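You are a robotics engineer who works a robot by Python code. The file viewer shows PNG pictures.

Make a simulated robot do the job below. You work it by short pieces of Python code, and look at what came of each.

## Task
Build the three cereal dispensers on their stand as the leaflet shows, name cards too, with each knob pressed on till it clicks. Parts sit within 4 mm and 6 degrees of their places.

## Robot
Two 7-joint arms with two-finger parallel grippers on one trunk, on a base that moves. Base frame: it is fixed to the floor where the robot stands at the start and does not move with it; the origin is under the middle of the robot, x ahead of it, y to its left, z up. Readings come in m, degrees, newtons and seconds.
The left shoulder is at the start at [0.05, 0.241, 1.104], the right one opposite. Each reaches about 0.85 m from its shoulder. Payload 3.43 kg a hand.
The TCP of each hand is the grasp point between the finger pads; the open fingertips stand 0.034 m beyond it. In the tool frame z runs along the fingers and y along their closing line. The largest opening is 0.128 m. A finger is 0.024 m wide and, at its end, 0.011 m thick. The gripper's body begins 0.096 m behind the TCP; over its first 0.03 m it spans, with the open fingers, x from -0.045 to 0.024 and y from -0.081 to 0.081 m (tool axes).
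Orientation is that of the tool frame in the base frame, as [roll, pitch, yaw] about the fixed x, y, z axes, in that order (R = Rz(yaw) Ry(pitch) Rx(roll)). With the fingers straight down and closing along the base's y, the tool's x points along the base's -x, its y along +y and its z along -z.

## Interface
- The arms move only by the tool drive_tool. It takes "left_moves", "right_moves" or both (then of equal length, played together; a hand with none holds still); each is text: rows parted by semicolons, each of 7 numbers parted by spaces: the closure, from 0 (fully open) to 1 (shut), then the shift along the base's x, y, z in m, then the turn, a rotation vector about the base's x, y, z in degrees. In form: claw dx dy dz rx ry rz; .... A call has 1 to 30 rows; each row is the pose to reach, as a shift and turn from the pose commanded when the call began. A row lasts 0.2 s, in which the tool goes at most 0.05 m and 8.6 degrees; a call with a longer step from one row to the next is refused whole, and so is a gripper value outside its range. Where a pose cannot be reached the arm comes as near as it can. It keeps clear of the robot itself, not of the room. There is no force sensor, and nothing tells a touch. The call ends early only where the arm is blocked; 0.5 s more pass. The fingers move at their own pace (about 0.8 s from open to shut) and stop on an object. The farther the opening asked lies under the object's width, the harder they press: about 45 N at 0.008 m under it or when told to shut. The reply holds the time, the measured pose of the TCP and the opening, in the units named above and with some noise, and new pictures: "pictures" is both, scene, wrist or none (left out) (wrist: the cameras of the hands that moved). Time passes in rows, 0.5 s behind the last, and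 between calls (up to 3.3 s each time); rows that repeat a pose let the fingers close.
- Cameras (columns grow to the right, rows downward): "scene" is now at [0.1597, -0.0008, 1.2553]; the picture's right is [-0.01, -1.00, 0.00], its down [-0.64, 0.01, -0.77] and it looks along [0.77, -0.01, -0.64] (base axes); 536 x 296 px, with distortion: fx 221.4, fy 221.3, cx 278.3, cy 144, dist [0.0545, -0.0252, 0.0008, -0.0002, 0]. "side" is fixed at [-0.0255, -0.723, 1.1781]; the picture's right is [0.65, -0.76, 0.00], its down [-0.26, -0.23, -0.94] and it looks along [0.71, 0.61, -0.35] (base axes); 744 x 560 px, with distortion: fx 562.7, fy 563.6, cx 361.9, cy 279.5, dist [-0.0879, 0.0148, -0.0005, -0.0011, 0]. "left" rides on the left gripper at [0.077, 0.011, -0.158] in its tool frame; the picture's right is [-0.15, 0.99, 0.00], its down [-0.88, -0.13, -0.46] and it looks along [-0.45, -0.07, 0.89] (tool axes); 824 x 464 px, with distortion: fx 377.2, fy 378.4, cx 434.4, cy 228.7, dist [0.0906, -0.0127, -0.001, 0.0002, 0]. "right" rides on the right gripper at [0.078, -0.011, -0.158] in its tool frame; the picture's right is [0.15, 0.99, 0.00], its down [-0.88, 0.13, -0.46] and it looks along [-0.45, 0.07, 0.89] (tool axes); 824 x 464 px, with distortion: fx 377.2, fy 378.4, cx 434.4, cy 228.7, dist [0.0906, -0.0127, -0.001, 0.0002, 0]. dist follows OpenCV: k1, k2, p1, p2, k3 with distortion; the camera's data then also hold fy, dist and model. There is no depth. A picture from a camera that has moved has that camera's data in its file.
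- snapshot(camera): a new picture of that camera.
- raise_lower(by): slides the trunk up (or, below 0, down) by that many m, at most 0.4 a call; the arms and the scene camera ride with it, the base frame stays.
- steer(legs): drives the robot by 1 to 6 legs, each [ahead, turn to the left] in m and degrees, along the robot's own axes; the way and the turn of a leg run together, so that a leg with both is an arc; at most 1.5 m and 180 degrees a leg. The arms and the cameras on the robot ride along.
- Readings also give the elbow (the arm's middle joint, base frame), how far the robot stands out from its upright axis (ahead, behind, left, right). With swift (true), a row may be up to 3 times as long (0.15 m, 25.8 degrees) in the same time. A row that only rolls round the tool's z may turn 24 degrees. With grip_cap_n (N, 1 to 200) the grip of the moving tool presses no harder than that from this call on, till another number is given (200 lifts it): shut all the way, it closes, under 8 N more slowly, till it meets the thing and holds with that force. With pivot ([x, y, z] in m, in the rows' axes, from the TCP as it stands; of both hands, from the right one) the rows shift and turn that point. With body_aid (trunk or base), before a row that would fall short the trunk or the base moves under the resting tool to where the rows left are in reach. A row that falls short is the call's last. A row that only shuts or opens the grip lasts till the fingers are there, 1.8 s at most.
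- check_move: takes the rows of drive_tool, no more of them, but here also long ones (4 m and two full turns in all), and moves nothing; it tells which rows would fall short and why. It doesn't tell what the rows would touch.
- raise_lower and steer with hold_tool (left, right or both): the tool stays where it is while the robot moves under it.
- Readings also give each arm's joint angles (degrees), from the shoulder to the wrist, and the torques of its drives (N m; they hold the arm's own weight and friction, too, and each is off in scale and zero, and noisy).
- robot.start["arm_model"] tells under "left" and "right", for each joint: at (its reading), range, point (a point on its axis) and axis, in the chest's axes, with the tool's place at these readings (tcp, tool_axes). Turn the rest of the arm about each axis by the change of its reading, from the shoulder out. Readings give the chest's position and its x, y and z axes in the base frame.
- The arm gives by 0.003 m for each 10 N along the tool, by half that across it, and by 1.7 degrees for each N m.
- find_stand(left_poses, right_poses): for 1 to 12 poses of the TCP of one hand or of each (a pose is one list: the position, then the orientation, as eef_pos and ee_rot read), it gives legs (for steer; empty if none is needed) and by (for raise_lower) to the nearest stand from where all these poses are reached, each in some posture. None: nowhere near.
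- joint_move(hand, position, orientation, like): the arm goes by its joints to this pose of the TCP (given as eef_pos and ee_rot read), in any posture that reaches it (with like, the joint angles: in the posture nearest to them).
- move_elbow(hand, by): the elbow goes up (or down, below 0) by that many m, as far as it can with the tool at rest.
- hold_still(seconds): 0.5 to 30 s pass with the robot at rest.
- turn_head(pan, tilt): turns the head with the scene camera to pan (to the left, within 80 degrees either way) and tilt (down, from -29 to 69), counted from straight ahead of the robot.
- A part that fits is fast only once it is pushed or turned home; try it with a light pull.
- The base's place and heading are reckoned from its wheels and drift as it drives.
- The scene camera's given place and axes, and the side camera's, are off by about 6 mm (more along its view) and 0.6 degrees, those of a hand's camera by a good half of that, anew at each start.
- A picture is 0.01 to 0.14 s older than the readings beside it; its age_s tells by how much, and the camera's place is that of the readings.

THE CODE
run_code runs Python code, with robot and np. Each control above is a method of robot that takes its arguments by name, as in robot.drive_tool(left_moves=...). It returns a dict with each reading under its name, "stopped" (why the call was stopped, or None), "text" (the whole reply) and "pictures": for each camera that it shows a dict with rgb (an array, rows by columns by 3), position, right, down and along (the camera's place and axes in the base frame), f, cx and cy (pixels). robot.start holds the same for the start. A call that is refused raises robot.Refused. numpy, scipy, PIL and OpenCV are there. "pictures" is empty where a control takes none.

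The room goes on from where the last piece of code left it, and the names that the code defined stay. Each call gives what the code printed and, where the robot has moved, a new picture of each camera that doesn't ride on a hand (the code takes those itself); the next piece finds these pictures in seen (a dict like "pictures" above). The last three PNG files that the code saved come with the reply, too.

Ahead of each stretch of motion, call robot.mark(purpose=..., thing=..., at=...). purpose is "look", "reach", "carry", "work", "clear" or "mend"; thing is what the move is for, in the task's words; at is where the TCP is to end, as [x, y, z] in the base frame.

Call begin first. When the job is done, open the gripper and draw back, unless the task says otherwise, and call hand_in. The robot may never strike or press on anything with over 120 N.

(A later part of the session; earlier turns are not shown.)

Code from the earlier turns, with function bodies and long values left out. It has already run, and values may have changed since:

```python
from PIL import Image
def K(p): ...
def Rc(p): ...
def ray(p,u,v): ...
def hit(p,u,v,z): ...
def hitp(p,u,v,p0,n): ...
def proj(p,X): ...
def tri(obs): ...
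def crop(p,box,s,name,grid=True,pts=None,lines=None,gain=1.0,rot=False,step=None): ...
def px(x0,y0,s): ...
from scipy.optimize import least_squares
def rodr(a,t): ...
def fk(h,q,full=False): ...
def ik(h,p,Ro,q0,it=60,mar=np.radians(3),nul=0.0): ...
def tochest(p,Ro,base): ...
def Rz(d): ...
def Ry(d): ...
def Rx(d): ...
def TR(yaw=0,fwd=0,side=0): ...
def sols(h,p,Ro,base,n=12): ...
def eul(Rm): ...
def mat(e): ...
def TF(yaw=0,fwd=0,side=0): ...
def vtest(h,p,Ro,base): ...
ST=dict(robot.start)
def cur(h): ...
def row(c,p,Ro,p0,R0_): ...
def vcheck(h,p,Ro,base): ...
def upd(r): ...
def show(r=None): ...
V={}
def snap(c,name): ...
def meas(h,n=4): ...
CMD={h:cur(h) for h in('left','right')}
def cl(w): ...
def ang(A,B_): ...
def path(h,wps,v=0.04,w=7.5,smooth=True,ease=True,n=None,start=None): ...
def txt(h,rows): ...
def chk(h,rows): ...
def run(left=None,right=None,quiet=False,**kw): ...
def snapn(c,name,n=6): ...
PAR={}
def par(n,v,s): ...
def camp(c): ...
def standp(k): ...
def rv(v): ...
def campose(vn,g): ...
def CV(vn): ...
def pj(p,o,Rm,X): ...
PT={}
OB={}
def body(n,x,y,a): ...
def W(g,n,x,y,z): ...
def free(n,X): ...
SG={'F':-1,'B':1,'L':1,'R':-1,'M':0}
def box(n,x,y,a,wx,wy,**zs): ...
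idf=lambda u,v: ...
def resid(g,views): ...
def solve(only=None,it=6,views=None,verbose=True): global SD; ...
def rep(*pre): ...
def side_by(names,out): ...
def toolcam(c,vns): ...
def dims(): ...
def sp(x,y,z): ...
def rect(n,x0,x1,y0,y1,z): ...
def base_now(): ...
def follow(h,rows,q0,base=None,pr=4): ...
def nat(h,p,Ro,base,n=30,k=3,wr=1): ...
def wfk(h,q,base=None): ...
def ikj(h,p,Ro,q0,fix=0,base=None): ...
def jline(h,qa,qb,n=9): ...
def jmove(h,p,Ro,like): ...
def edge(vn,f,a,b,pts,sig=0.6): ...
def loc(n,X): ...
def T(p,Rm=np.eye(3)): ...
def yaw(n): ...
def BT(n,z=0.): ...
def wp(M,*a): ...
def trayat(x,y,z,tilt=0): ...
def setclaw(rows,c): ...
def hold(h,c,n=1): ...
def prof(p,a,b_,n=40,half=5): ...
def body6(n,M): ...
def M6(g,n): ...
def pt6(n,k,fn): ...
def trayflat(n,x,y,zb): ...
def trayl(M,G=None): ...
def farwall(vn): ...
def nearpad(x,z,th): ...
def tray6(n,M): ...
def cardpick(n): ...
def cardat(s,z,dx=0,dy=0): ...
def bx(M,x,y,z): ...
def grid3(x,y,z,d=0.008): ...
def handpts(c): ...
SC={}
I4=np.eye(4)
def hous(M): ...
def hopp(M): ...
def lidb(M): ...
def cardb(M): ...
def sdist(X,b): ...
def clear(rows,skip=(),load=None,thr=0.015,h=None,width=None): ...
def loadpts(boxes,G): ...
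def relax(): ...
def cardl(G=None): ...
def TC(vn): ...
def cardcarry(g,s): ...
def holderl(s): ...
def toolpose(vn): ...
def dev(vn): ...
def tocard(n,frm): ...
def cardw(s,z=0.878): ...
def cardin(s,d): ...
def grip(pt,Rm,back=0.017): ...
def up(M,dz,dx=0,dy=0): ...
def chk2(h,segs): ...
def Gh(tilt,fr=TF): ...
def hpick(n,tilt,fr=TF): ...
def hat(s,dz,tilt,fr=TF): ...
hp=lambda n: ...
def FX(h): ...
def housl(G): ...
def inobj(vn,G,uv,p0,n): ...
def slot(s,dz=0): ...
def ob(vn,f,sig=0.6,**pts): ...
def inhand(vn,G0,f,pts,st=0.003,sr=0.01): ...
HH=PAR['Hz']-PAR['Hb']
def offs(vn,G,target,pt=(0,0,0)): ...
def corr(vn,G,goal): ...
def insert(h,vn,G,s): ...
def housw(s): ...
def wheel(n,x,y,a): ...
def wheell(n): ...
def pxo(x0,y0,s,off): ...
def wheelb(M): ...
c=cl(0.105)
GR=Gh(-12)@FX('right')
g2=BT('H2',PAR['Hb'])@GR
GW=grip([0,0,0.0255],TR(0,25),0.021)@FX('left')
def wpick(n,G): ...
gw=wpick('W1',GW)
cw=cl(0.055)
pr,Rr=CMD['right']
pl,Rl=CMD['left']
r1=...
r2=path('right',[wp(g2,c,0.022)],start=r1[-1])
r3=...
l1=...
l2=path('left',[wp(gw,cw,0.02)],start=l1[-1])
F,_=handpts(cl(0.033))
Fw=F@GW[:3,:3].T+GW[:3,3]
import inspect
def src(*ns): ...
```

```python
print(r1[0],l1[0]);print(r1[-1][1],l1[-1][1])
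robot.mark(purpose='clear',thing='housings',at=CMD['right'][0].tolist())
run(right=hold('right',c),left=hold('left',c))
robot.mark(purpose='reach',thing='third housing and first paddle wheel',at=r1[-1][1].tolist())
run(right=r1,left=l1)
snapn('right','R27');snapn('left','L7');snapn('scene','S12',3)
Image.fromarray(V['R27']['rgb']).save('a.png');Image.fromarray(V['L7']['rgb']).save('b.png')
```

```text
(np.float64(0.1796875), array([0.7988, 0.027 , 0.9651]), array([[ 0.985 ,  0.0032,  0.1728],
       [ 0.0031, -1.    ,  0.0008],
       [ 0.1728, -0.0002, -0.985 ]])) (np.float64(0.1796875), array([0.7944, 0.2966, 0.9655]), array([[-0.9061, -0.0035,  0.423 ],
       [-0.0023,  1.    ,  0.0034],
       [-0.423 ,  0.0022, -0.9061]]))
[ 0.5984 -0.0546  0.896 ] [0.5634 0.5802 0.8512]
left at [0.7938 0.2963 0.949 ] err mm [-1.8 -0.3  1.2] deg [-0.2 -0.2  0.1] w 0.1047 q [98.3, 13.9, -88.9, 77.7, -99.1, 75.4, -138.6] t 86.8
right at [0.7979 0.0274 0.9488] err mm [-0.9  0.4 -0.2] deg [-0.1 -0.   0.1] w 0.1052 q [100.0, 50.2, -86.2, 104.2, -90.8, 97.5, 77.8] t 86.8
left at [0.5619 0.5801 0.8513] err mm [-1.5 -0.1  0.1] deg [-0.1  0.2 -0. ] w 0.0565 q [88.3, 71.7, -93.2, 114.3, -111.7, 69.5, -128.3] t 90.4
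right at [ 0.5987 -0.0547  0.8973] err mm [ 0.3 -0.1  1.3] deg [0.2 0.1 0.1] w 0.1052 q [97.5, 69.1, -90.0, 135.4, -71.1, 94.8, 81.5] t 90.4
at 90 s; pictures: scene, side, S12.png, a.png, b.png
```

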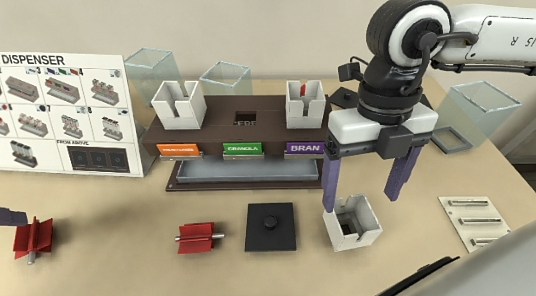

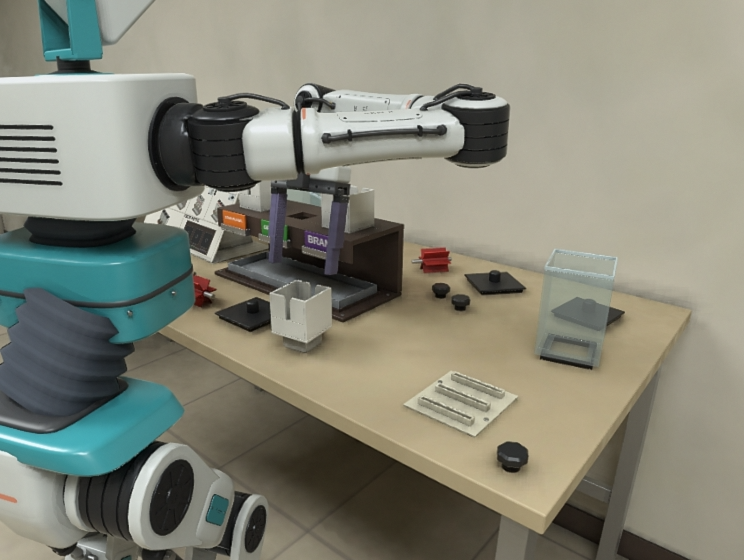

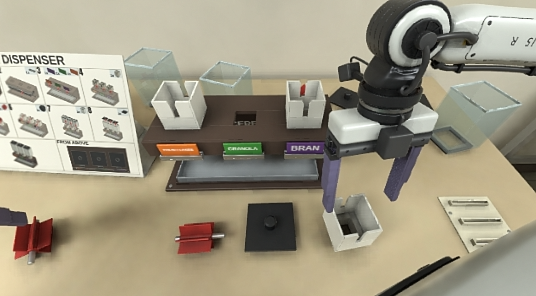

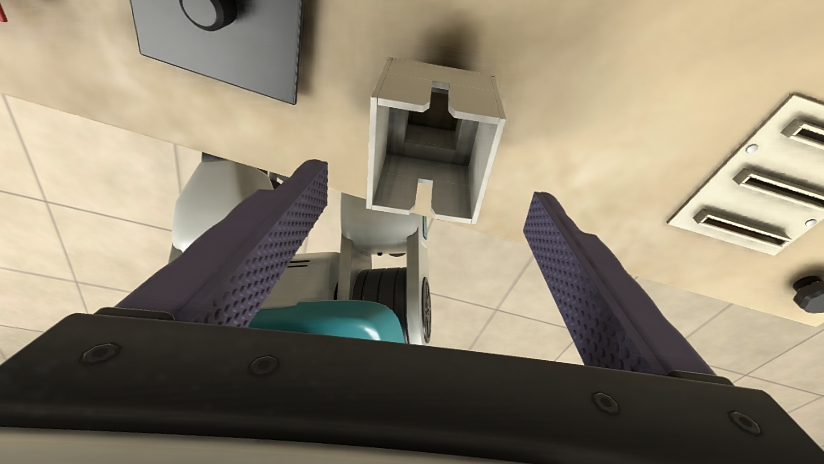

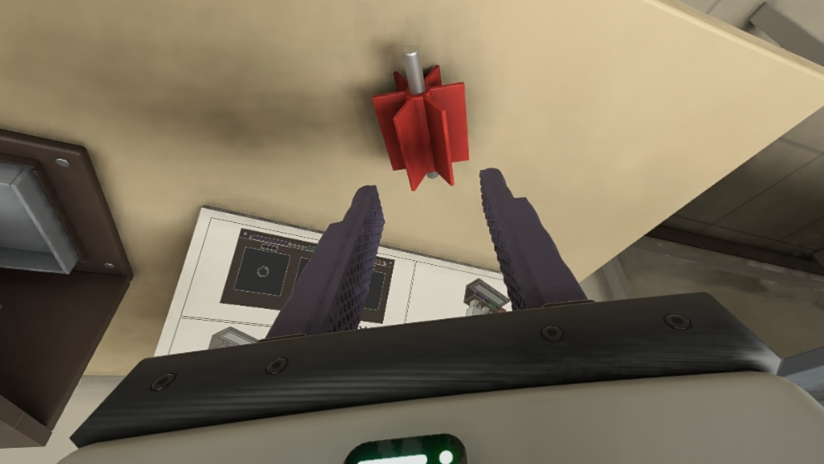

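```python
def boxl(n,a='t',b='b'):
    P=lambda k:PT[f'{n}_{k}'](PAR)
    return [[P('FL'+a),P('FR'+a),P('BR'+a),P('BL'+a),P('FL'+a)]]+[[P(k+a),P(k+b)] for k in('FL','FR','BL','BR')]
for vn in('R27','L7'): ob(vn,px(0,0,1))
crop(CV('R27'),(340,40,540,240),4.5,'a.png',pts=[PT[f'H2_{k}{z}'](PAR) for k in('FL','FR','BL','BR') for z in 'tb'],grid=False)
crop(CV('L7'),(340,30,520,210),5,'b.png',pts=[PT[f'W1_{e}{p}'](PAR) for e in 'ls' for p in(0,60,120,180)]+[PT['W1_long'](PAR),PT['W1_short'](PAR)],grid=False,gain=1.3)
for n in [f'H2_{k}{z}' for k in('FL','FR','BL','BR') for z in 'tb']: print(n,((proj(CV('R27'),[PT[n](PAR)])[0]-[340,40]+.5)*4.5).round())
for n in [f'W1_{e}{p}' for e in 'ls' for p in(0,60,120,180,240,300)]+['W1_long','W1_short']: print(n,((proj(CV('L7'),[PT[n](PAR)])[0]-[340,30]+.5)*5).round())
```

```text
H2_FLt [126. 774.]
H2_FLb [194. 533.]
H2_FRt [616. 842.]
H2_FRb [595. 594.]
H2_BLt [146. 276.]
H2_BLb [222.  95.]
H2_BRt [750. 374.]
H2_BRb [698. 176.]
W1_l0 [613. 263.]
W1_l60 [512. 405.]
W1_l120 [268. 442.]
W1_l180 [154. 335.]
W1_l240 [268. 207.]
W1_l300 [484. 172.]
W1_s0 [642. 646.]
W1_s60 [562. 779.]
W1_s120 [363. 807.]
W1_s180 [265. 700.]
W1_s240 [354. 578.]
W1_s300 [533. 552.]
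W1_long [344.  97.]
W1_short [461. 723.]
at 90 s; pictures: a.png, b.png
```

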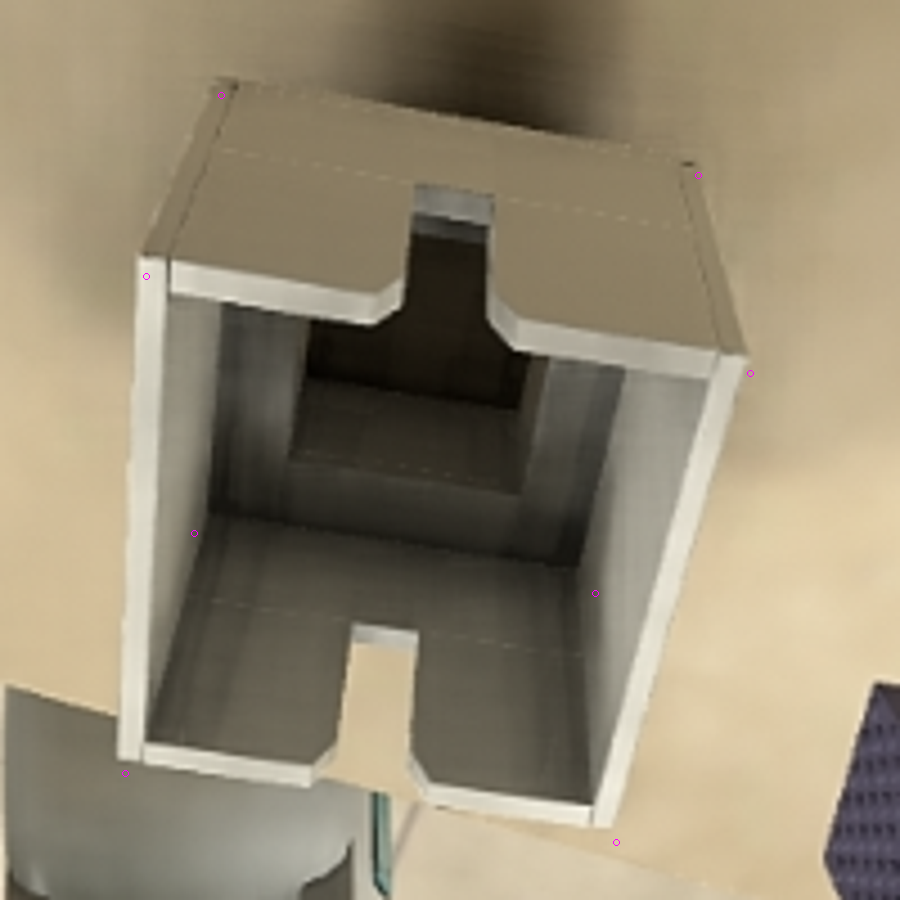

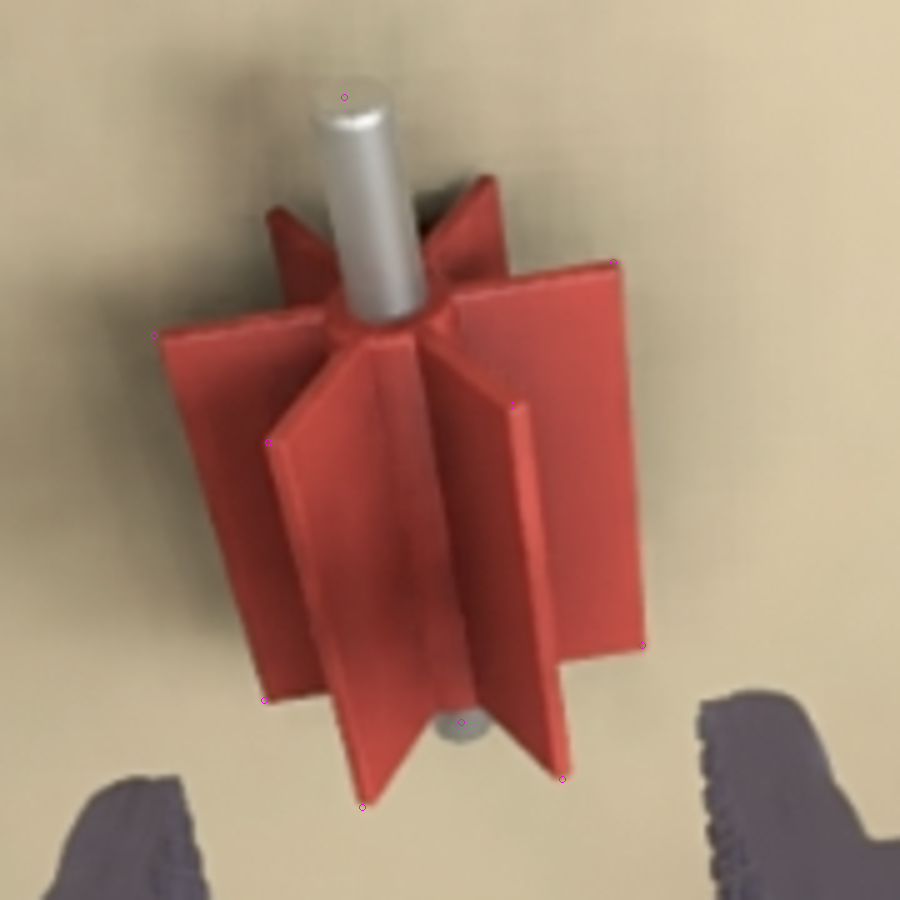

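```python
ob('R27',px(340,40,4.5),0.5,H2_FLt=(118,757),H2_FRt=(610,828),H2_BLt=(140,256),H2_BRt=(748,358),H2_BLb=(216,78),H2_BRb=(695,160))
ob('L7',px(340,30,5),0.5,W1_l0=(619,263),W1_l60=(518,405),W1_l120=(276,440),W1_l180=(160,335),W1_l240=(273,209),W1_l300=(488,176),W1_s0=(646,648),W1_s60=(566,778),W1_s120=(367,807),W1_s180=(268,700),W1_long=(351,98))
solve(only=['R27','L7','H2','W1'],views=[v for v in OB if v in('R27','L7') or any(k.startswith(('H2','W1')) for k in OB[v])])
rep('H2','W1','R27','L7');dev('R27');dev('L7')
GR=Gh(-12)@FX('right')
g2=corr('R27',GR,BT('H2',PAR['Hb']));gw=corr('L7',GW,BT('W1',PAR['wz']))
print(g2[:3,3],r2[-1][1],gw[:3,3],l2[-1][1]);print(GW)
print([ (round(float(x[0]),2),x[1].round(3)) for x in r3])
```

```text
scene0 rms 0.61 []
side0 rms 0.77 []
left0 rms 0.90 [('H3_FRt', [-2.7, 0.2])]
L1 rms 0.78 [('H1_BLt', [2.5, 0.5])]
R1 rms 0.69 []
S2 rms 0.72 []
R2 rms 0.68 []
S5 rms 0.78 []
R6 rms 0.67 []
L3 rms 0.76 []
R27 rms 0.49 []
L7 rms 0.42 []
H2 .x=587.01(0.17) .y=-55.89(0.19) .a=9.94(0.14)
W1 .x=583.21(0.20) .y=591.55(0.22) .a=29.42(0.16)
R27 .t0=-1.38(0.45) .r0=-0.05(0.09) .t1=-1.05(0.44) .r1=0.08(0.09) .t2=0.58(0.52) .r2=0.04(0.10)
L7 .t0=0.08(0.49) .r0=-0.02(0.09) .t1=-0.65(0.47) .r1=0.03(0.09) .t2=0.42(0.58) .r2=-0.00(0.10)
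true - commanded mm [0.8 0.5 1.7] deg [0.02 0.11 0.19]
true - commanded mm [-2.4  0.3 -0.5] deg [-0.26  0.12 -0.15]
[ 0.5896 -0.055   0.8193] [ 0.5904 -0.0546  0.821 ] [0.5778 0.5868 0.7917] [0.5754 0.5872 0.7912]
[[-0.9063  0.      0.4226 -0.009 ]
 [ 0.      1.      0.      0.0001]
 [-0.4226  0.     -0.9063  0.0445]
 [ 0.      0.      0.      1.    ]]
[(0.47, array([ 0.59 , -0.055,  0.83 ])), (1.0, array([ 0.59 , -0.055,  0.851])), (1.0, array([ 0.593, -0.053,  0.886])), (1.0, array([ 0.599, -0.047,  0.933])), (1.0, array([ 0.608, -0.039,  0.978])), (1.0, array([ 0.618, -0.028,  1.008])), (1.0, array([ 0.627, -0.009,  1.015])), (1.0, array([0.639, 0.032, 1.02 ])), (1.0, array([0.652, 0.079, 1.024])), (1.0, array([0.668, 0.115, 1.026])), (1.0, array([0.689, 0.131, 1.026])), (1.0, array([0.722, 0.143, 1.024])), (1.0, array([0.759, 0.153, 1.02 ])), (1.0, array([0.789, 0.16 , 1.016])), (1.0, array([0.804, 0.163, 1.01 ])), (1.0, array([0.805, 0.163, 0.998])), (1.0, array([0.805, 0.163, 0.99 ]))]
at 90 s; pictures: none, as the robot has not moved
```

```python
r2=path('right',[wp(g2,c,0.025)]);l2=path('left',[wp(gw,cw,0.02)])
clear(r2);clear(l2,skip=['W1'])
robot.mark(purpose='reach',thing='third housing and first paddle wheel',at=g2[:3,3].tolist())
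run(right=r2,left=l2)
run(right=hold('right',1.,3),left=hold('left',1.,3),grip_cap_n=30)
snapn('right','R28');snapn('left','L8')
Image.fromarray(V['R28']['rgb']).save('a.png');Image.fromarray(V['L8']['rgb']).save('b.png')
```

```text
clear: fing-H2 13.6@4.0
clear: all > 15 mm
left at [0.5763 0.5873 0.7924] err mm [-1.5  0.5  0.7] deg [ 0.  -0.2 -0. ] w 0.0551 q [81.4, 67.9, -95.9, 108.9, -118.5, 61.7, -125.8] t 91.8
right at [ 0.5886 -0.055   0.8211] err mm [-1.   0.   1.8] deg [-0.1 -0.  -0. ] w 0.1052 q [86.6, 68.9, -96.4, 137.1, -86.1, 85.9, 82.4] t 91.8
left at [0.5762 0.5874 0.7924] err mm [-1.6  0.6  0.7] deg [ 0.  -0.2 -0. ] w 0.0313 q [81.4, 67.9, -95.9, 108.9, -118.5, 61.7, -125.8] t 93.8
right at [ 0.5888 -0.055   0.8212] err mm [-0.8  0.   1.9] deg [-0.  -0.1 -0. ] w 0.0755 q [86.6, 68.9, -96.4, 137.2, -86.2, 85.9, 82.5] t 93.8
at 94 s; pictures: scene, side, L8.png, a.png, b.png
```

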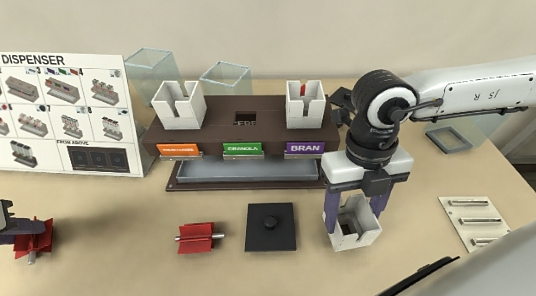

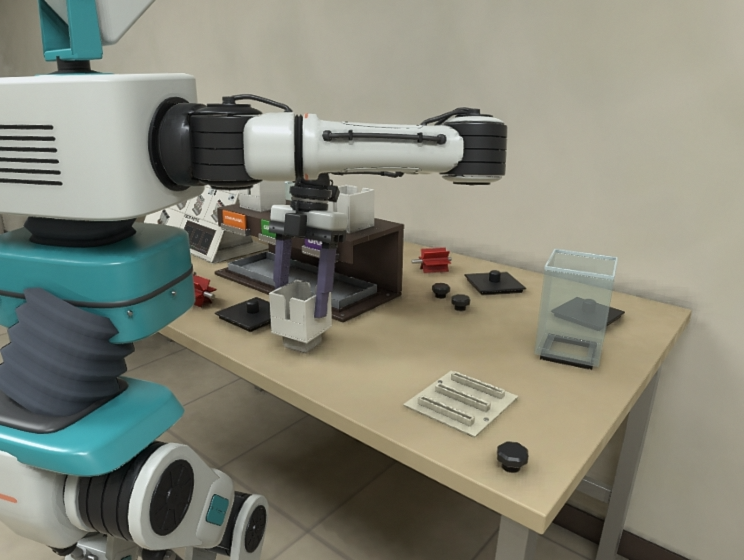

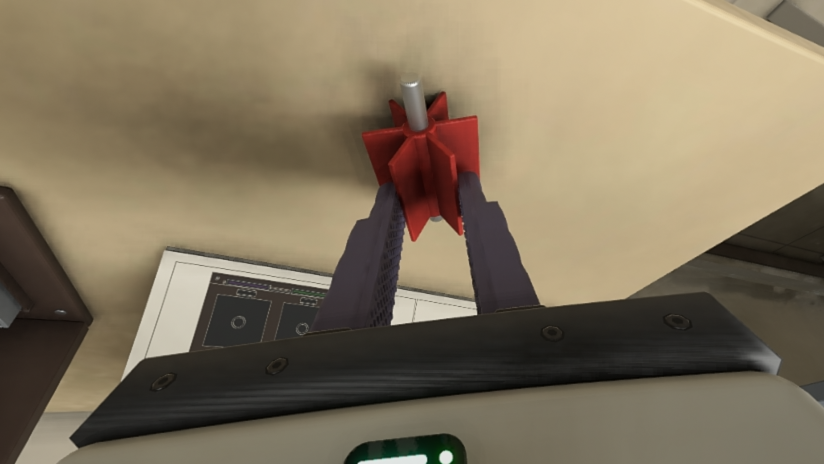

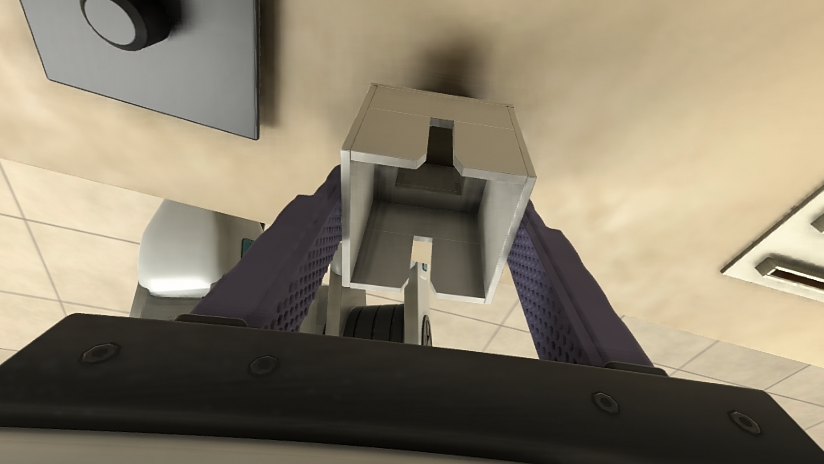

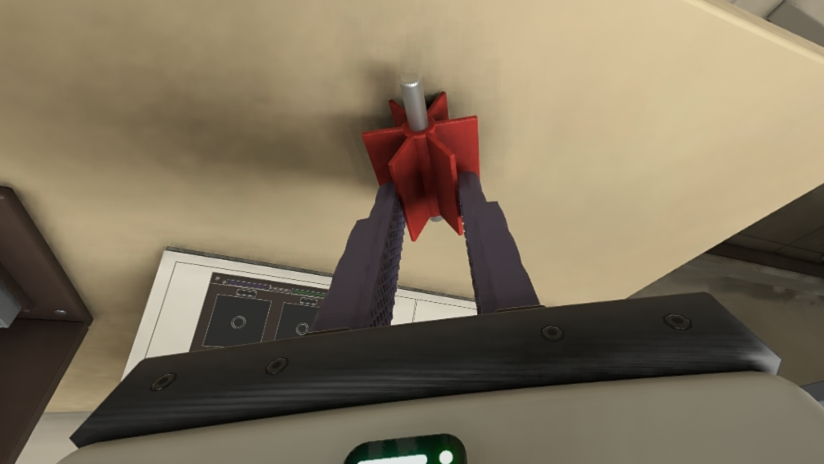

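```python
print({k:[(b[0][:3,3].round(3),b[1].round(3)) for b in v] for k,v in SC.items() if k in('H1','H3','stand','leaflet','lid1')})
hv=slot('M',0.039)@GR
r3=path('right',[wp(up(g2,0.035),1,0.025),((0.612,-0.035,1.0),None,1),((0.675,0.115,1.026),hv[:3,:3],1),wp(up(hv,0.025,-0.01),1),wp(hv,1,0.015)])
l3=path('left',[wp(up(gw,0.03),1,0.02),((0.62,0.53,0.96),TR(15,25),1,0.03),((0.68,0.42,1.03),TR(0,25),1,0.025)])
clear(r3,skip=['H2'],load=loadpts(hous(np.eye(4)),GR));clear(l3,skip=['W1'],load=loadpts(wheelb(np.eye(4)),GW),width=0.032)
print(len(r3),len(l3),chk('right',r3),chk('left',l3))
```

```text
{'stand': [(array([0.808, 0.162, 0.874]), array([0.083, 0.21 , 0.006])), (array([0.728, 0.162, 0.857]), array([0.003, 0.21 , 0.022])), (array([0.884, 0.163, 0.8  ]), array([0.006, 0.21 , 0.08 ])), (array([0.796, 0.162, 0.724]), array([0.094, 0.21 , 0.004])), (array([0.783, 0.162, 0.734]), array([0.065, 0.186, 0.014])), (array([0.719, 0.027, 0.841]), array([0.007, 0.045, 0.008])), (array([0.718, 0.162, 0.841]), array([0.007, 0.045, 0.008])), (array([0.718, 0.297, 0.841]), array([0.007, 0.045, 0.008]))], 'leaflet': [(array([0.842, 0.649, 0.856]), array([0.005, 0.216, 0.158])), (array([0.853, 0.649, 0.738]), array([0.1  , 0.215, 0.017]))], 'H1': [(array([0.801, 0.297, 0.917]), array([0.038, 0.038, 0.037])), (array([0.801, 0.297, 0.865]), array([0.024, 0.024, 0.015]))], 'H3': [(array([0.802, 0.027, 0.917]), array([0.038, 0.038, 0.037])), (array([0.802, 0.027, 0.865]), array([0.024, 0.024, 0.015]))], 'lid1': [(array([0.605, 0.104, 0.726]), array([0.053, 0.053, 0.007])), (array([0.605, 0.104, 0.742]), array([0.013, 0.013, 0.011]))]}
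clear: load-table 10.7@0.0, load-stand 9.3@15.0
clear: load-table 11.0@0.0
16 14 every row is in reach every row is in reach
at 94 s; pictures: scene, side
```

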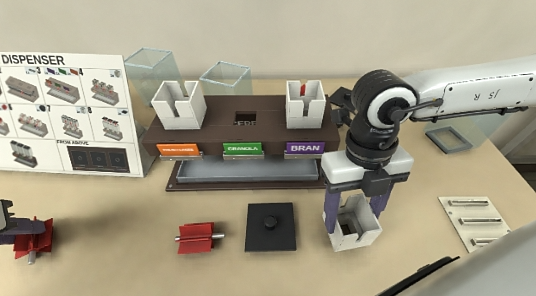

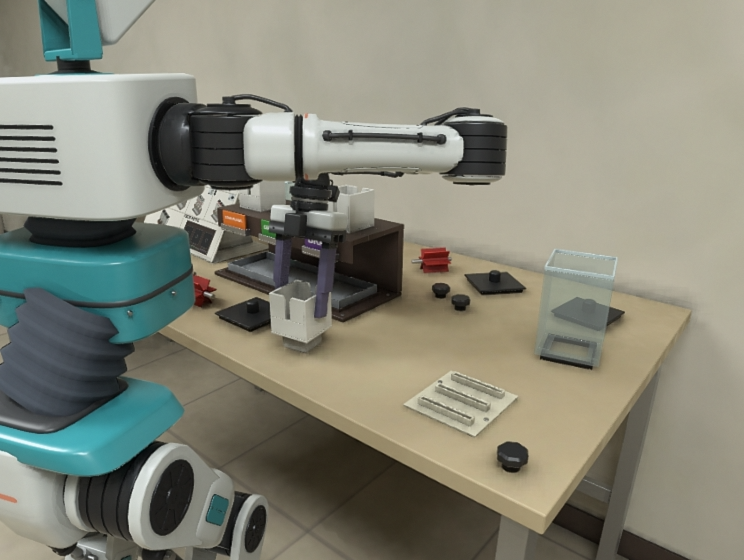

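```python
robot.mark(purpose='carry',thing='third housing (first paddle wheel lifted and held ready)',at=(slot('M')@GR)[:3,3].tolist())
run(right=r3,left=l3)
snapn('right','R29');snapn('left','L9');snapn('scene','S13',3)
ob('R29',px(0,0,1));ob('L9',px(0,0,1))
names=[n for n in PT if n.startswith(('hole','st_top'))]
crop(CV('R29'),(0,0,824,464),1.5,'a.png',pts=[PT[n](PAR) for n in names],grid=False,gain=1.5)
crop(TC('R29'),(320,60,560,330),4,'b.png',lines=housl(GR),grid=False)
crop(CV('L9'),(0,0,824,464),1.5,'c.png',pts=[PT[n](PAR) for n in names],grid=False,gain=1.3)
```

```text
left at [0.6783 0.4204 1.0292] err mm [-1.7  0.4 -0.8] deg [ 0.1  0.1 -0.2] w 0.0313 q [106.7, 42.0, -84.4, 98.6, -88.7, 83.8, -146.6] t 97.5
right at [0.8043 0.1628 0.9894] err mm [-0.3 -0.2 -0.5] deg [ 0.  -0.1  0.1] w 0.0755 q [104.0, 17.2, -91.1, 53.6, -70.1, 105.9, 63.8] t 97.5
at 97 s; pictures: scene, side, a.png, b.png, c.png
```

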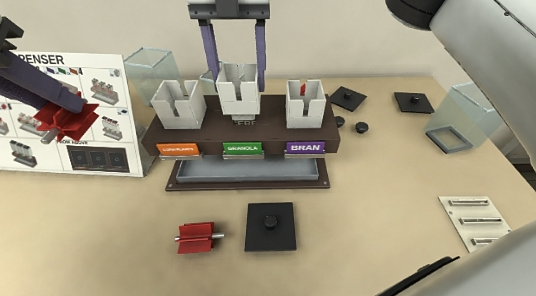

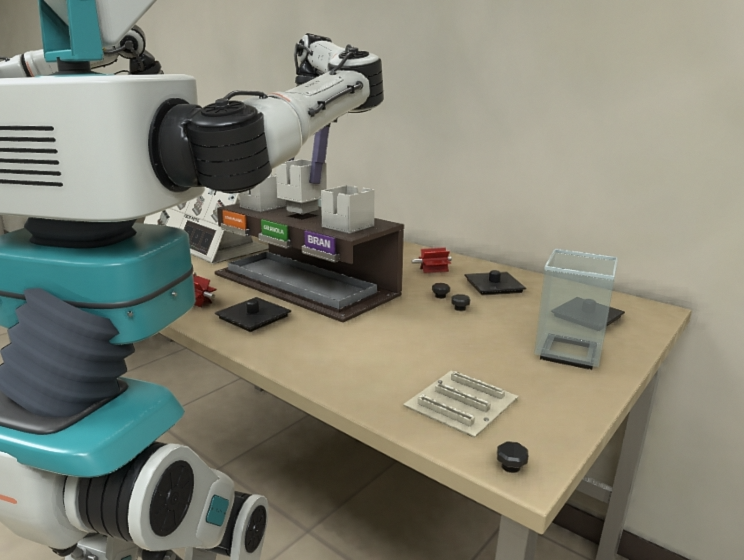

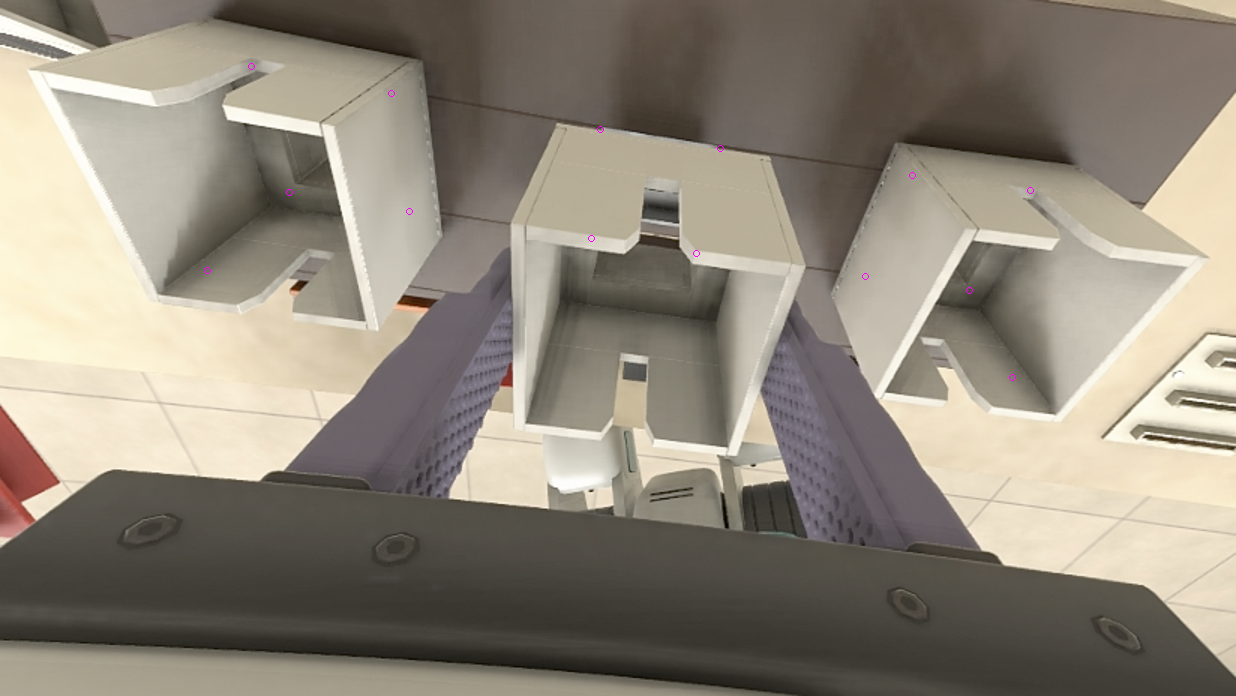

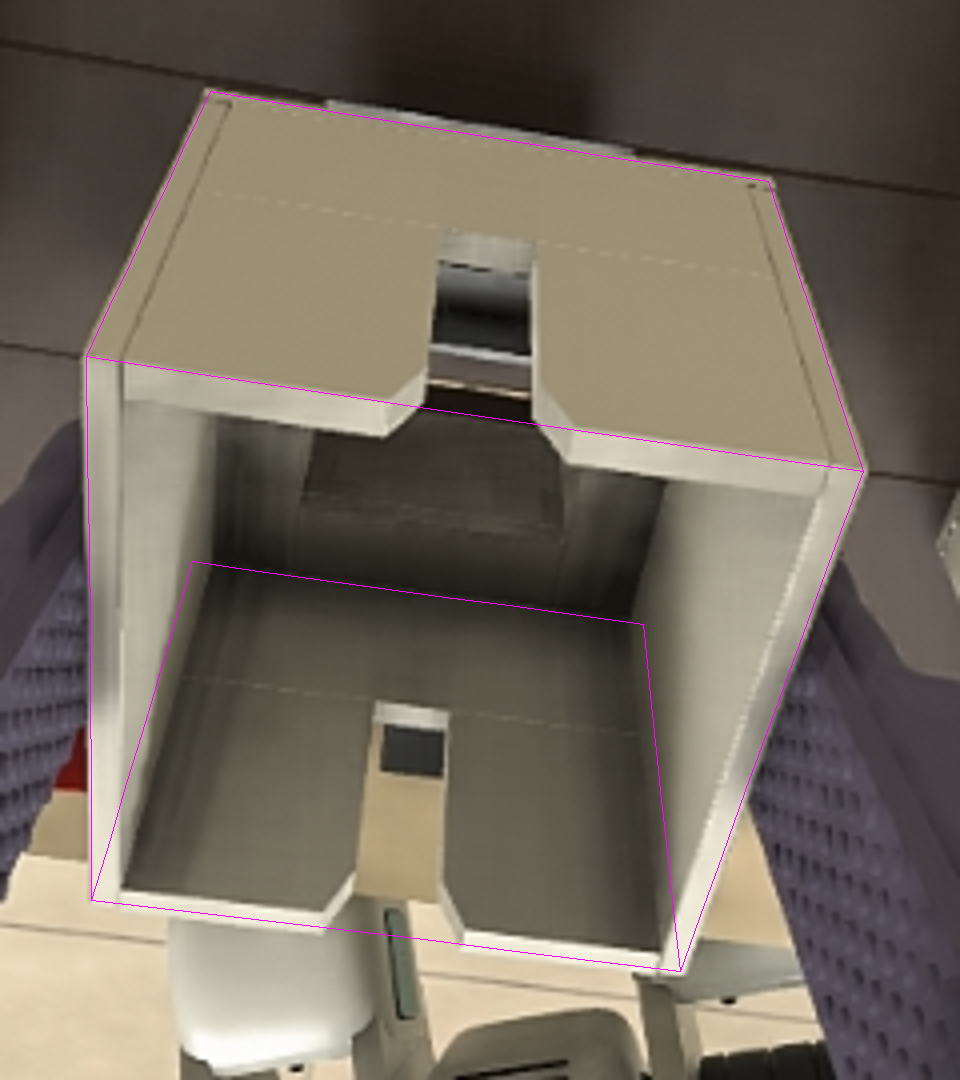

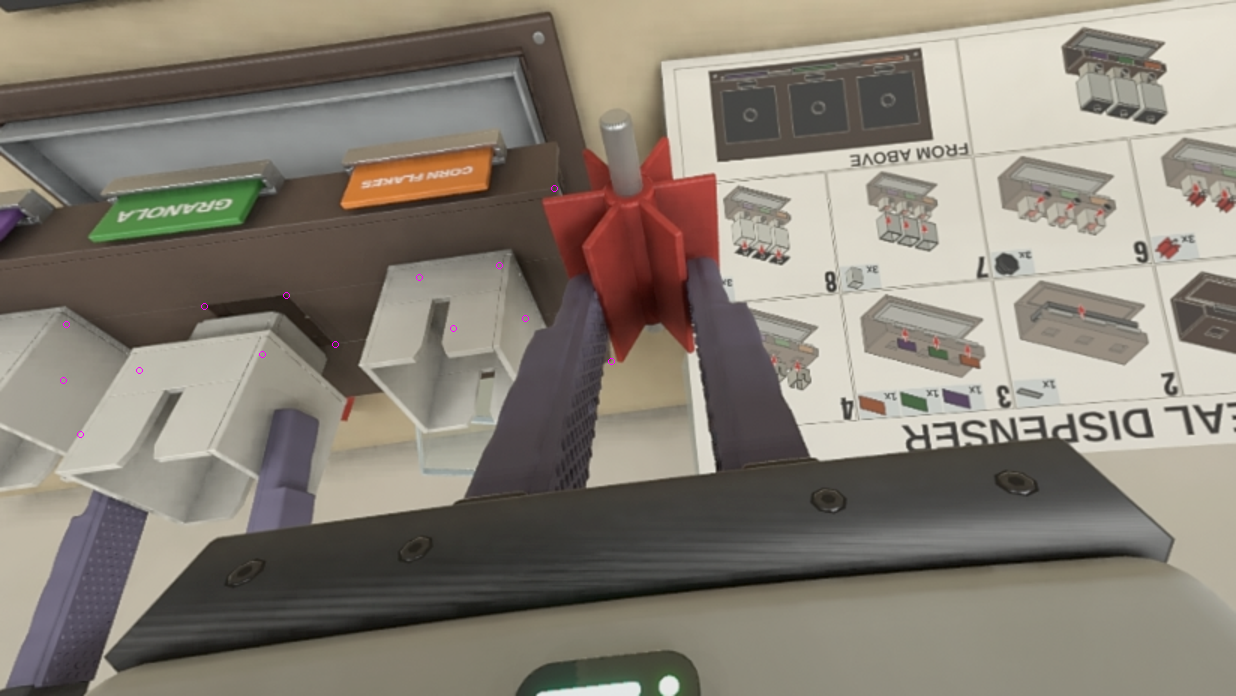

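```python
def seated(n,s):
    M=slot(s);par(n+'.x',M[0,3],0.0006);par(n+'.y',M[1,3],0.0006);par(n+'.a',PAR['st.a'],0.012)
    for A in 'FB':
        for b in 'LR':
            PT[f'{n}_{A}{b}t']=lambda g,A=A,b=b:W(g,n,SG[A]*g['Hw'],SG[b]*g['Hd'],g['zs']+g['Hz']-g['Hb'])
            PT[f'{n}_{A}{b}b']=lambda g,A=A,b=b:W(g,n,SG[A]*g['Hw'],SG[b]*g['Hd'],g['zs'])
seated('HL','L');seated('HR','R')
def show(vn,box,s,fn,names,gain=1.3,cam=None):
    cv=cam or CV(vn);uv=proj(cv,[PT[n](PAR) for n in names]);ok=[(n,(q-box[:2]+.5)*s) for n,q in zip(names,uv) if box[0]<=q[0]<box[2] and box[1]<=q[1]<box[3]]
    crop(cv,box,s,fn,pts=[PT[n](PAR) for n,_ in ok] or None,grid=False,gain=gain);print(fn,' '.join('%s=(%d,%d)'%(n,*q) for n,q in ok))
def pn(*pre): return [n for n in PT if n.startswith(pre)]
show('R29',(0,0,320,240),4,'a.png',pn('HL_'))
show('R29',(530,70,824,300),4,'b.png',pn('HR_'))
show('L9',(20,140,380,330),4,'c.png',pn('HL_','HR_','holeM'))
```

```text
a.png HL_FLt=(393,816) HL_FLb=(713,566) HL_FRt=(1002,892) HL_FRb=(1173,636) HL_BLt=(61,203) HL_BLb=(543,62) HL_BRt=(881,351) HL_BRb=(1117,175)
b.png HR_FLt=(208,782) HR_FLb=(99,504) HR_FRt=(713,848) HR_FRb=(496,555) HR_BLt=(462,329) HR_BLb=(271,102) HR_BRt=(1115,409) HR_BRb=(755,163)
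c.png holeM_FL=(684,227) holeM_FR=(465,256) holeM_BL=(813,358) holeM_BR=(618,384) HL_FLt=(1255,361) HL_FLb=(1285,103) HL_FRt=(880,413) HL_FRb=(960,149) HL_BLt=(1364,551) HL_BLb=(1379,310) HL_BRt=(1053,594) HL_BRb=(1103,349) HR_FLb=(98,262) HR_BLt=(228,709) HR_BLb=(379,447) HR_BRb=(87,487)
at 97 s; pictures: a.png, b.png, c.png
```

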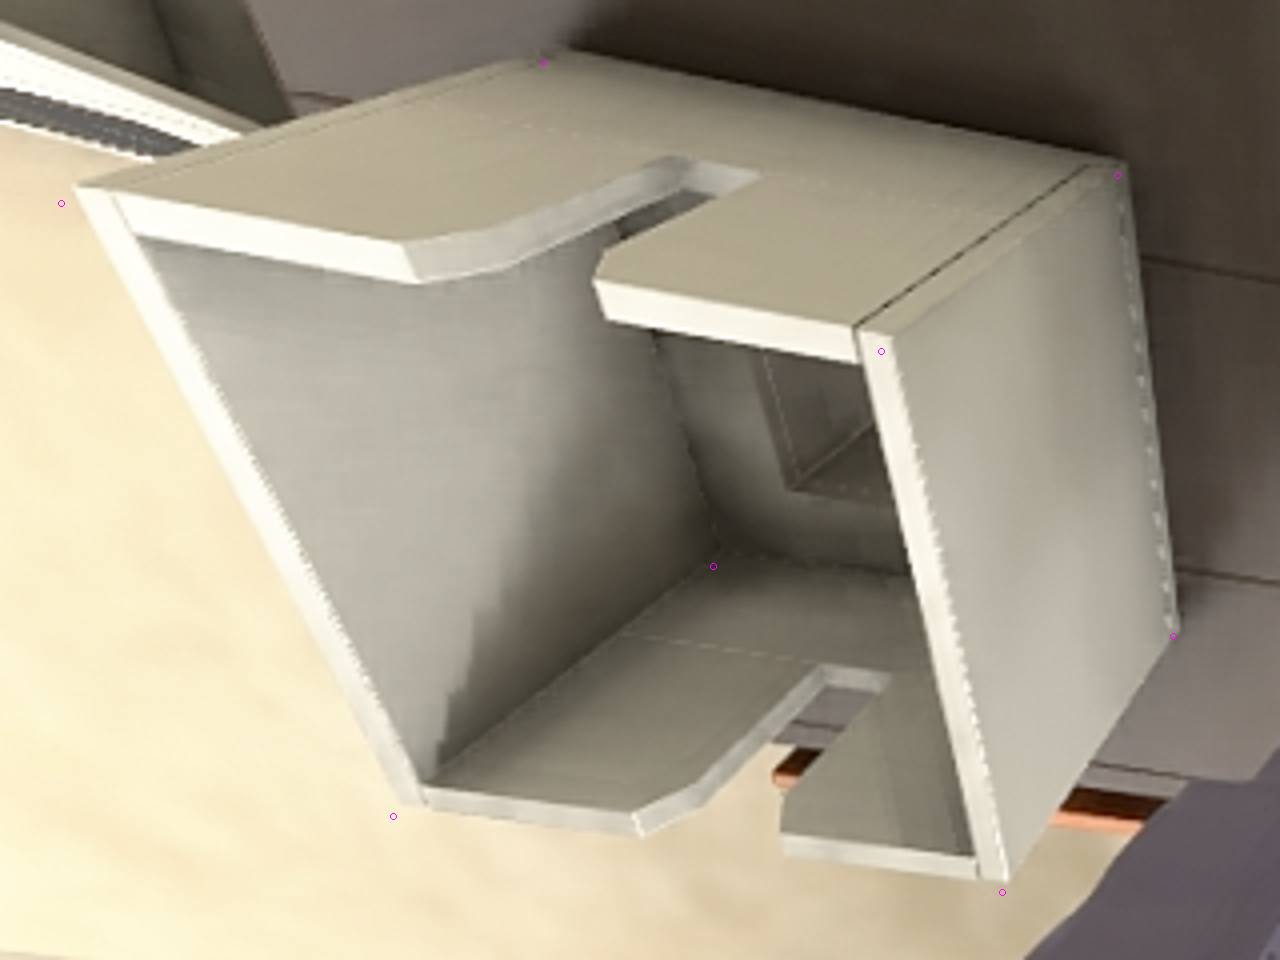

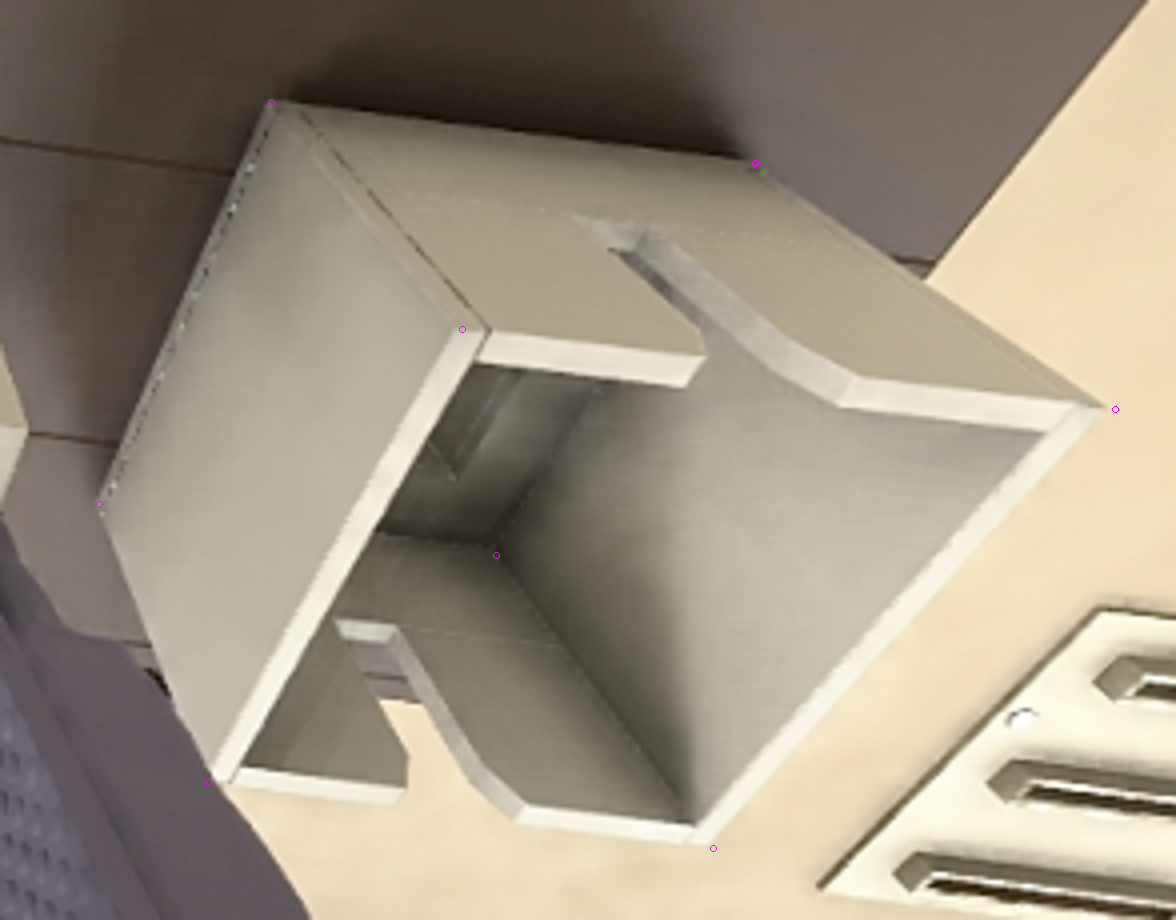

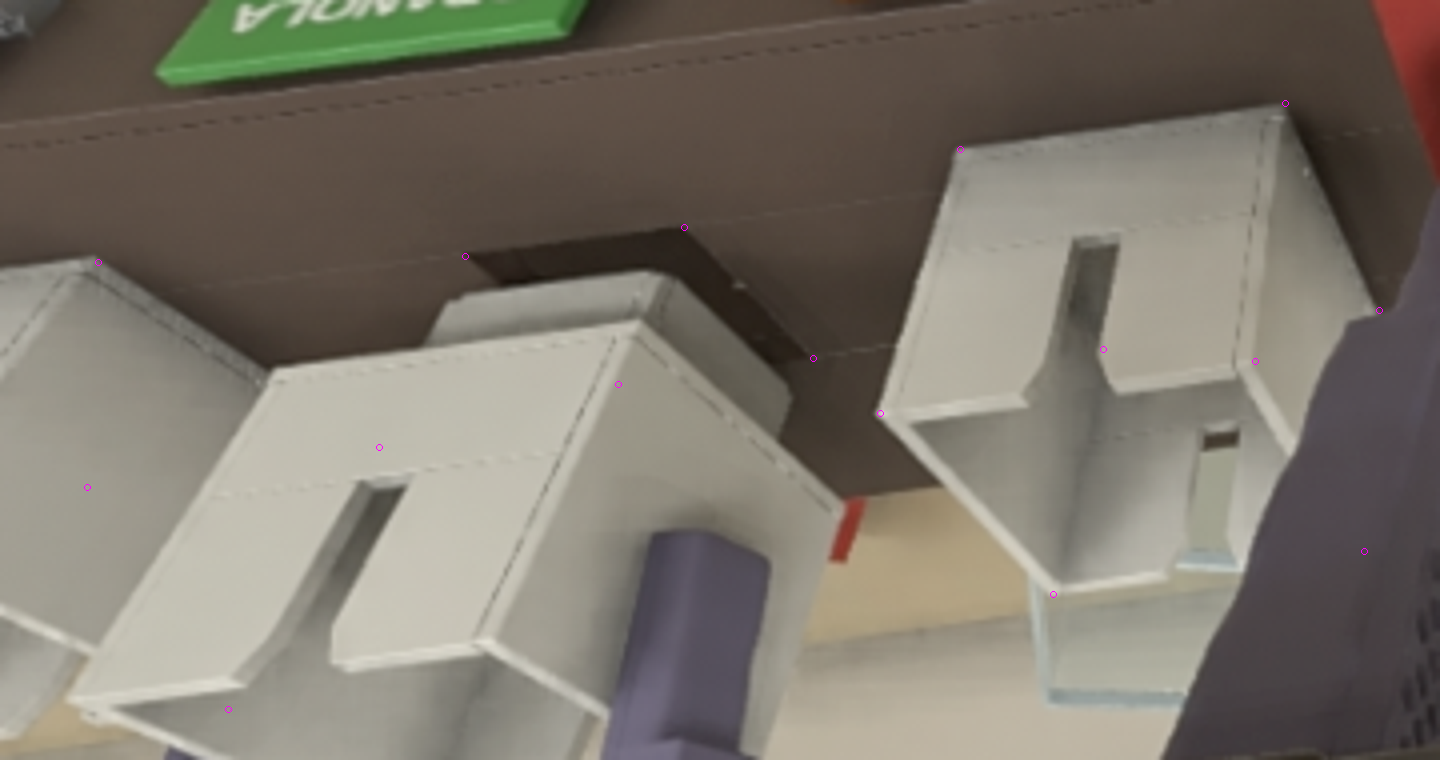

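```python
ob('R29',px(0,0,4),0.5,HL_BLt=(72,186),HL_BRt=(891,335),HL_FRt=(1009,882),HL_FLt=(402,801),HL_BRb=(1128,163),HL_FRb=(1181,629),HL_BLb=(556,48,2))
ob('R29',px(530,70,4),0.5,HR_BLt=(459,325),HR_BRt=(1106,406),HR_FRt=(708,844),HR_FLt=(211,780,1.5),HR_BLb=(271,100),HR_FLb=(99,503),HR_BRb=(753,162,1.5))
ob('R29',px(320,60,4),0.5,holeM_BL=(325,100,1.5),holeM_BR=(636,149,1.5))
ob('L9',px(20,140,4),0.5,holeM_FL=(683,227),holeM_FR=(465,255),holeM_BL=(812,358),HL_FRb=(956,148),HL_FLb=(1283,105),HL_FRt=(879,413),HL_FLt=(1252,363,1.5),HL_BRt=(1052,595),HR_FLb=(96,256))
solve(only=['R29','L9','HL','HR'],views=['R29','L9']);rep('HL','HR','R29','L9');dev('R29');dev('L9')
a_=.0377
G2=inhand('R29',GR,px(320,60,4),[((a_,a_,0),(205,88)),((a_,-a_,0),(773,178)),((a_,a_,HH),(84,355)),((a_,-a_,HH),(864,470)),((-a_,a_,HH),(89,901)),((-a_,-a_,HH),(681,975))])
offs('R29',G2,slot('M'),(0,0,-.03))
# cross-check from the left camera
Mh=toolpose('R29')@np.linalg.inv(G2)
print(((proj(CV('L9'),[(Mh@[*q,1])[:3] for q in[(-a_,a_,0),(-a_,-a_,0),(a_,a_,0),(-a_,a_,HH),(-a_,-a_,HH)]])-[20,140]+.5)*4).round(),'seen (637,320) (272,372) (846,510) (492,640) (68,700)')
```

```text
R29 rms 0.75 []
L9 rms 0.65 []
HL .x=801.05(0.28) .y=296.70(0.26) .a=0.21(0.12)
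HR .x=800.96(0.31) .y=27.37(0.29) .a=0.26(0.15)
R29 .t0=-0.77(0.35) .r0=0.04(0.06) .t1=0.18(0.39) .r1=-0.01(0.07) .t2=1.18(0.26) .r2=0.07(0.08)
L9 .t0=0.11(0.69) .r0=-0.02(0.07) .t1=0.19(0.60) .r1=-0.01(0.09) .t2=0.24(0.65) .r2=0.02(0.08)
true - commanded mm [-0.   0.1  0.8] deg [-0.06  0.04 -0.11]
true - commanded mm [-1.3  0.3 -1. ] deg [ 0.06  0.13 -0.15]
in hand: shift mm [0.7 0.1 0.9] deg [-0.03 -0.06  0.03] max px 0.8
R29 part point in target frame mm [ 0.7  0.2 10.6] deg [-0.09 -0.03 -0.08]
[[643. 322.]
 [281. 370.]
 [846. 507.]
 [497. 640.]
 [ 67. 700.]] seen (637,320) (272,372) (846,510) (492,640) (68,700)
at 97 s; pictures: none, as the robot has not moved
```

```python
def fitpose(M0,obs,st=0.003,sr=0.01):
    """obs: (cam, pixfun, [(xyz,pixel)]) ; pose of a rigid part in the base frame"""
    def mk(x): return M0@T(x[:3],rv(x[3:]))
    def r(x):
        M=mk(x);o=[x[:3]/st,x[3:]/sr]
        for cam,f,pts in obs:
            X=np.array([p for p,_ in pts],float)@M[:3,:3].T+M[:3,3];o.append(((proj(cam,X)-np.array([f(*q) for _,q in pts]))/0.5).ravel())
        return np.concatenate(o)
    s=least_squares(r,np.zeros(6));print('shift mm',(s.x[:3]*1e3).round(1),'deg',np.degrees(s.x[3:]).round(2),'res px',(s.fun[6:]/2).round(1));return mk(s.x)
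Mh2=fitpose(Mh,[(CV('R29'),px(320,60,4),[((a_,a_,0),(205,88)),((a_,-a_,0),(773,178)),((a_,a_,HH),(84,355)),((a_,-a_,HH),(864,470)),((-a_,a_,HH),(89,901)),((-a_,-a_,HH),(681,975))]),(CV('L9'),px(20,140,4),[((-a_,a_,0),(637,320)),((-a_,-a_,0),(272,372)),((a_,a_,0),(846,510)),((-a_,a_,HH),(492,640)),((-a_,-a_,HH),(68,700))])])
G2=np.linalg.inv(Mh2)@toolpose('R29');offs('R29',G2,slot('M'),(0,0,-.03))
rows=insert('right','R29',G2,'M');print(len(rows))
robot.mark(purpose='carry',thing='third housing',at=rows[-1][1].tolist())
run(right=rows)
snapn('right','R30');snapn('left','L10');snapn('scene','S14',3)
seated('HM','M');V['L10']['st']=dict(ST)
for i in range(3):
    for k in 'tr': par(f'L10.{k}{i}',PAR[f'L9.{k}{i}'],0.001)
show('L10',(20,140,380,330),4,'c.png',pn('HL_','HR_','HM_'))
```

```text
shift mm [-0.2 -0.3  0.1] deg [-0.23  0.12  0.22] res px [ 1.2  0.4 -0.3  0.2 -0.7  0.1  0.3 -0.1  0.4  0.4  0.4  0.1  0.7  0.3  1.4 -0.2 -0.3 -1.   0.7 -0.2 -0.6  0.5]
R29 part point in target frame mm [ 0.5 -0.3 10.7] deg [-0.32  0.09  0.14]
8
right at [0.8041 0.1628 0.95  ] err mm [0.1 0.1 1.8] deg [-0.1 -0.1  0.1] w 0.0755 q [100.4, 19.4, -91.9, 58.2, -71.7, 101.4, 65.2] t 99.3
c.png HL_FLt=(1251,361) HL_FLb=(1282,104) HL_FRt=(877,413) HL_FRb=(958,149) HL_BLt=(1361,551) HL_BLb=(1376,310) HL_BRt=(1050,593) HL_BRb=(1101,348) HR_FLb=(94,258) HR_BLt=(224,706) HR_BLb=(376,444) HR_BRb=(84,483) HM_FLt=(578,452) HM_FLb=(701,182) HM_FRt=(187,505) HM_FRb=(366,225) HM_BLt=(804,626) HM_BLb=(884,377) HM_BRt=(483,671) HM_BRb=(602,415)
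at 99 s; pictures: scene, side, L10.png, S14.png, c.png
```

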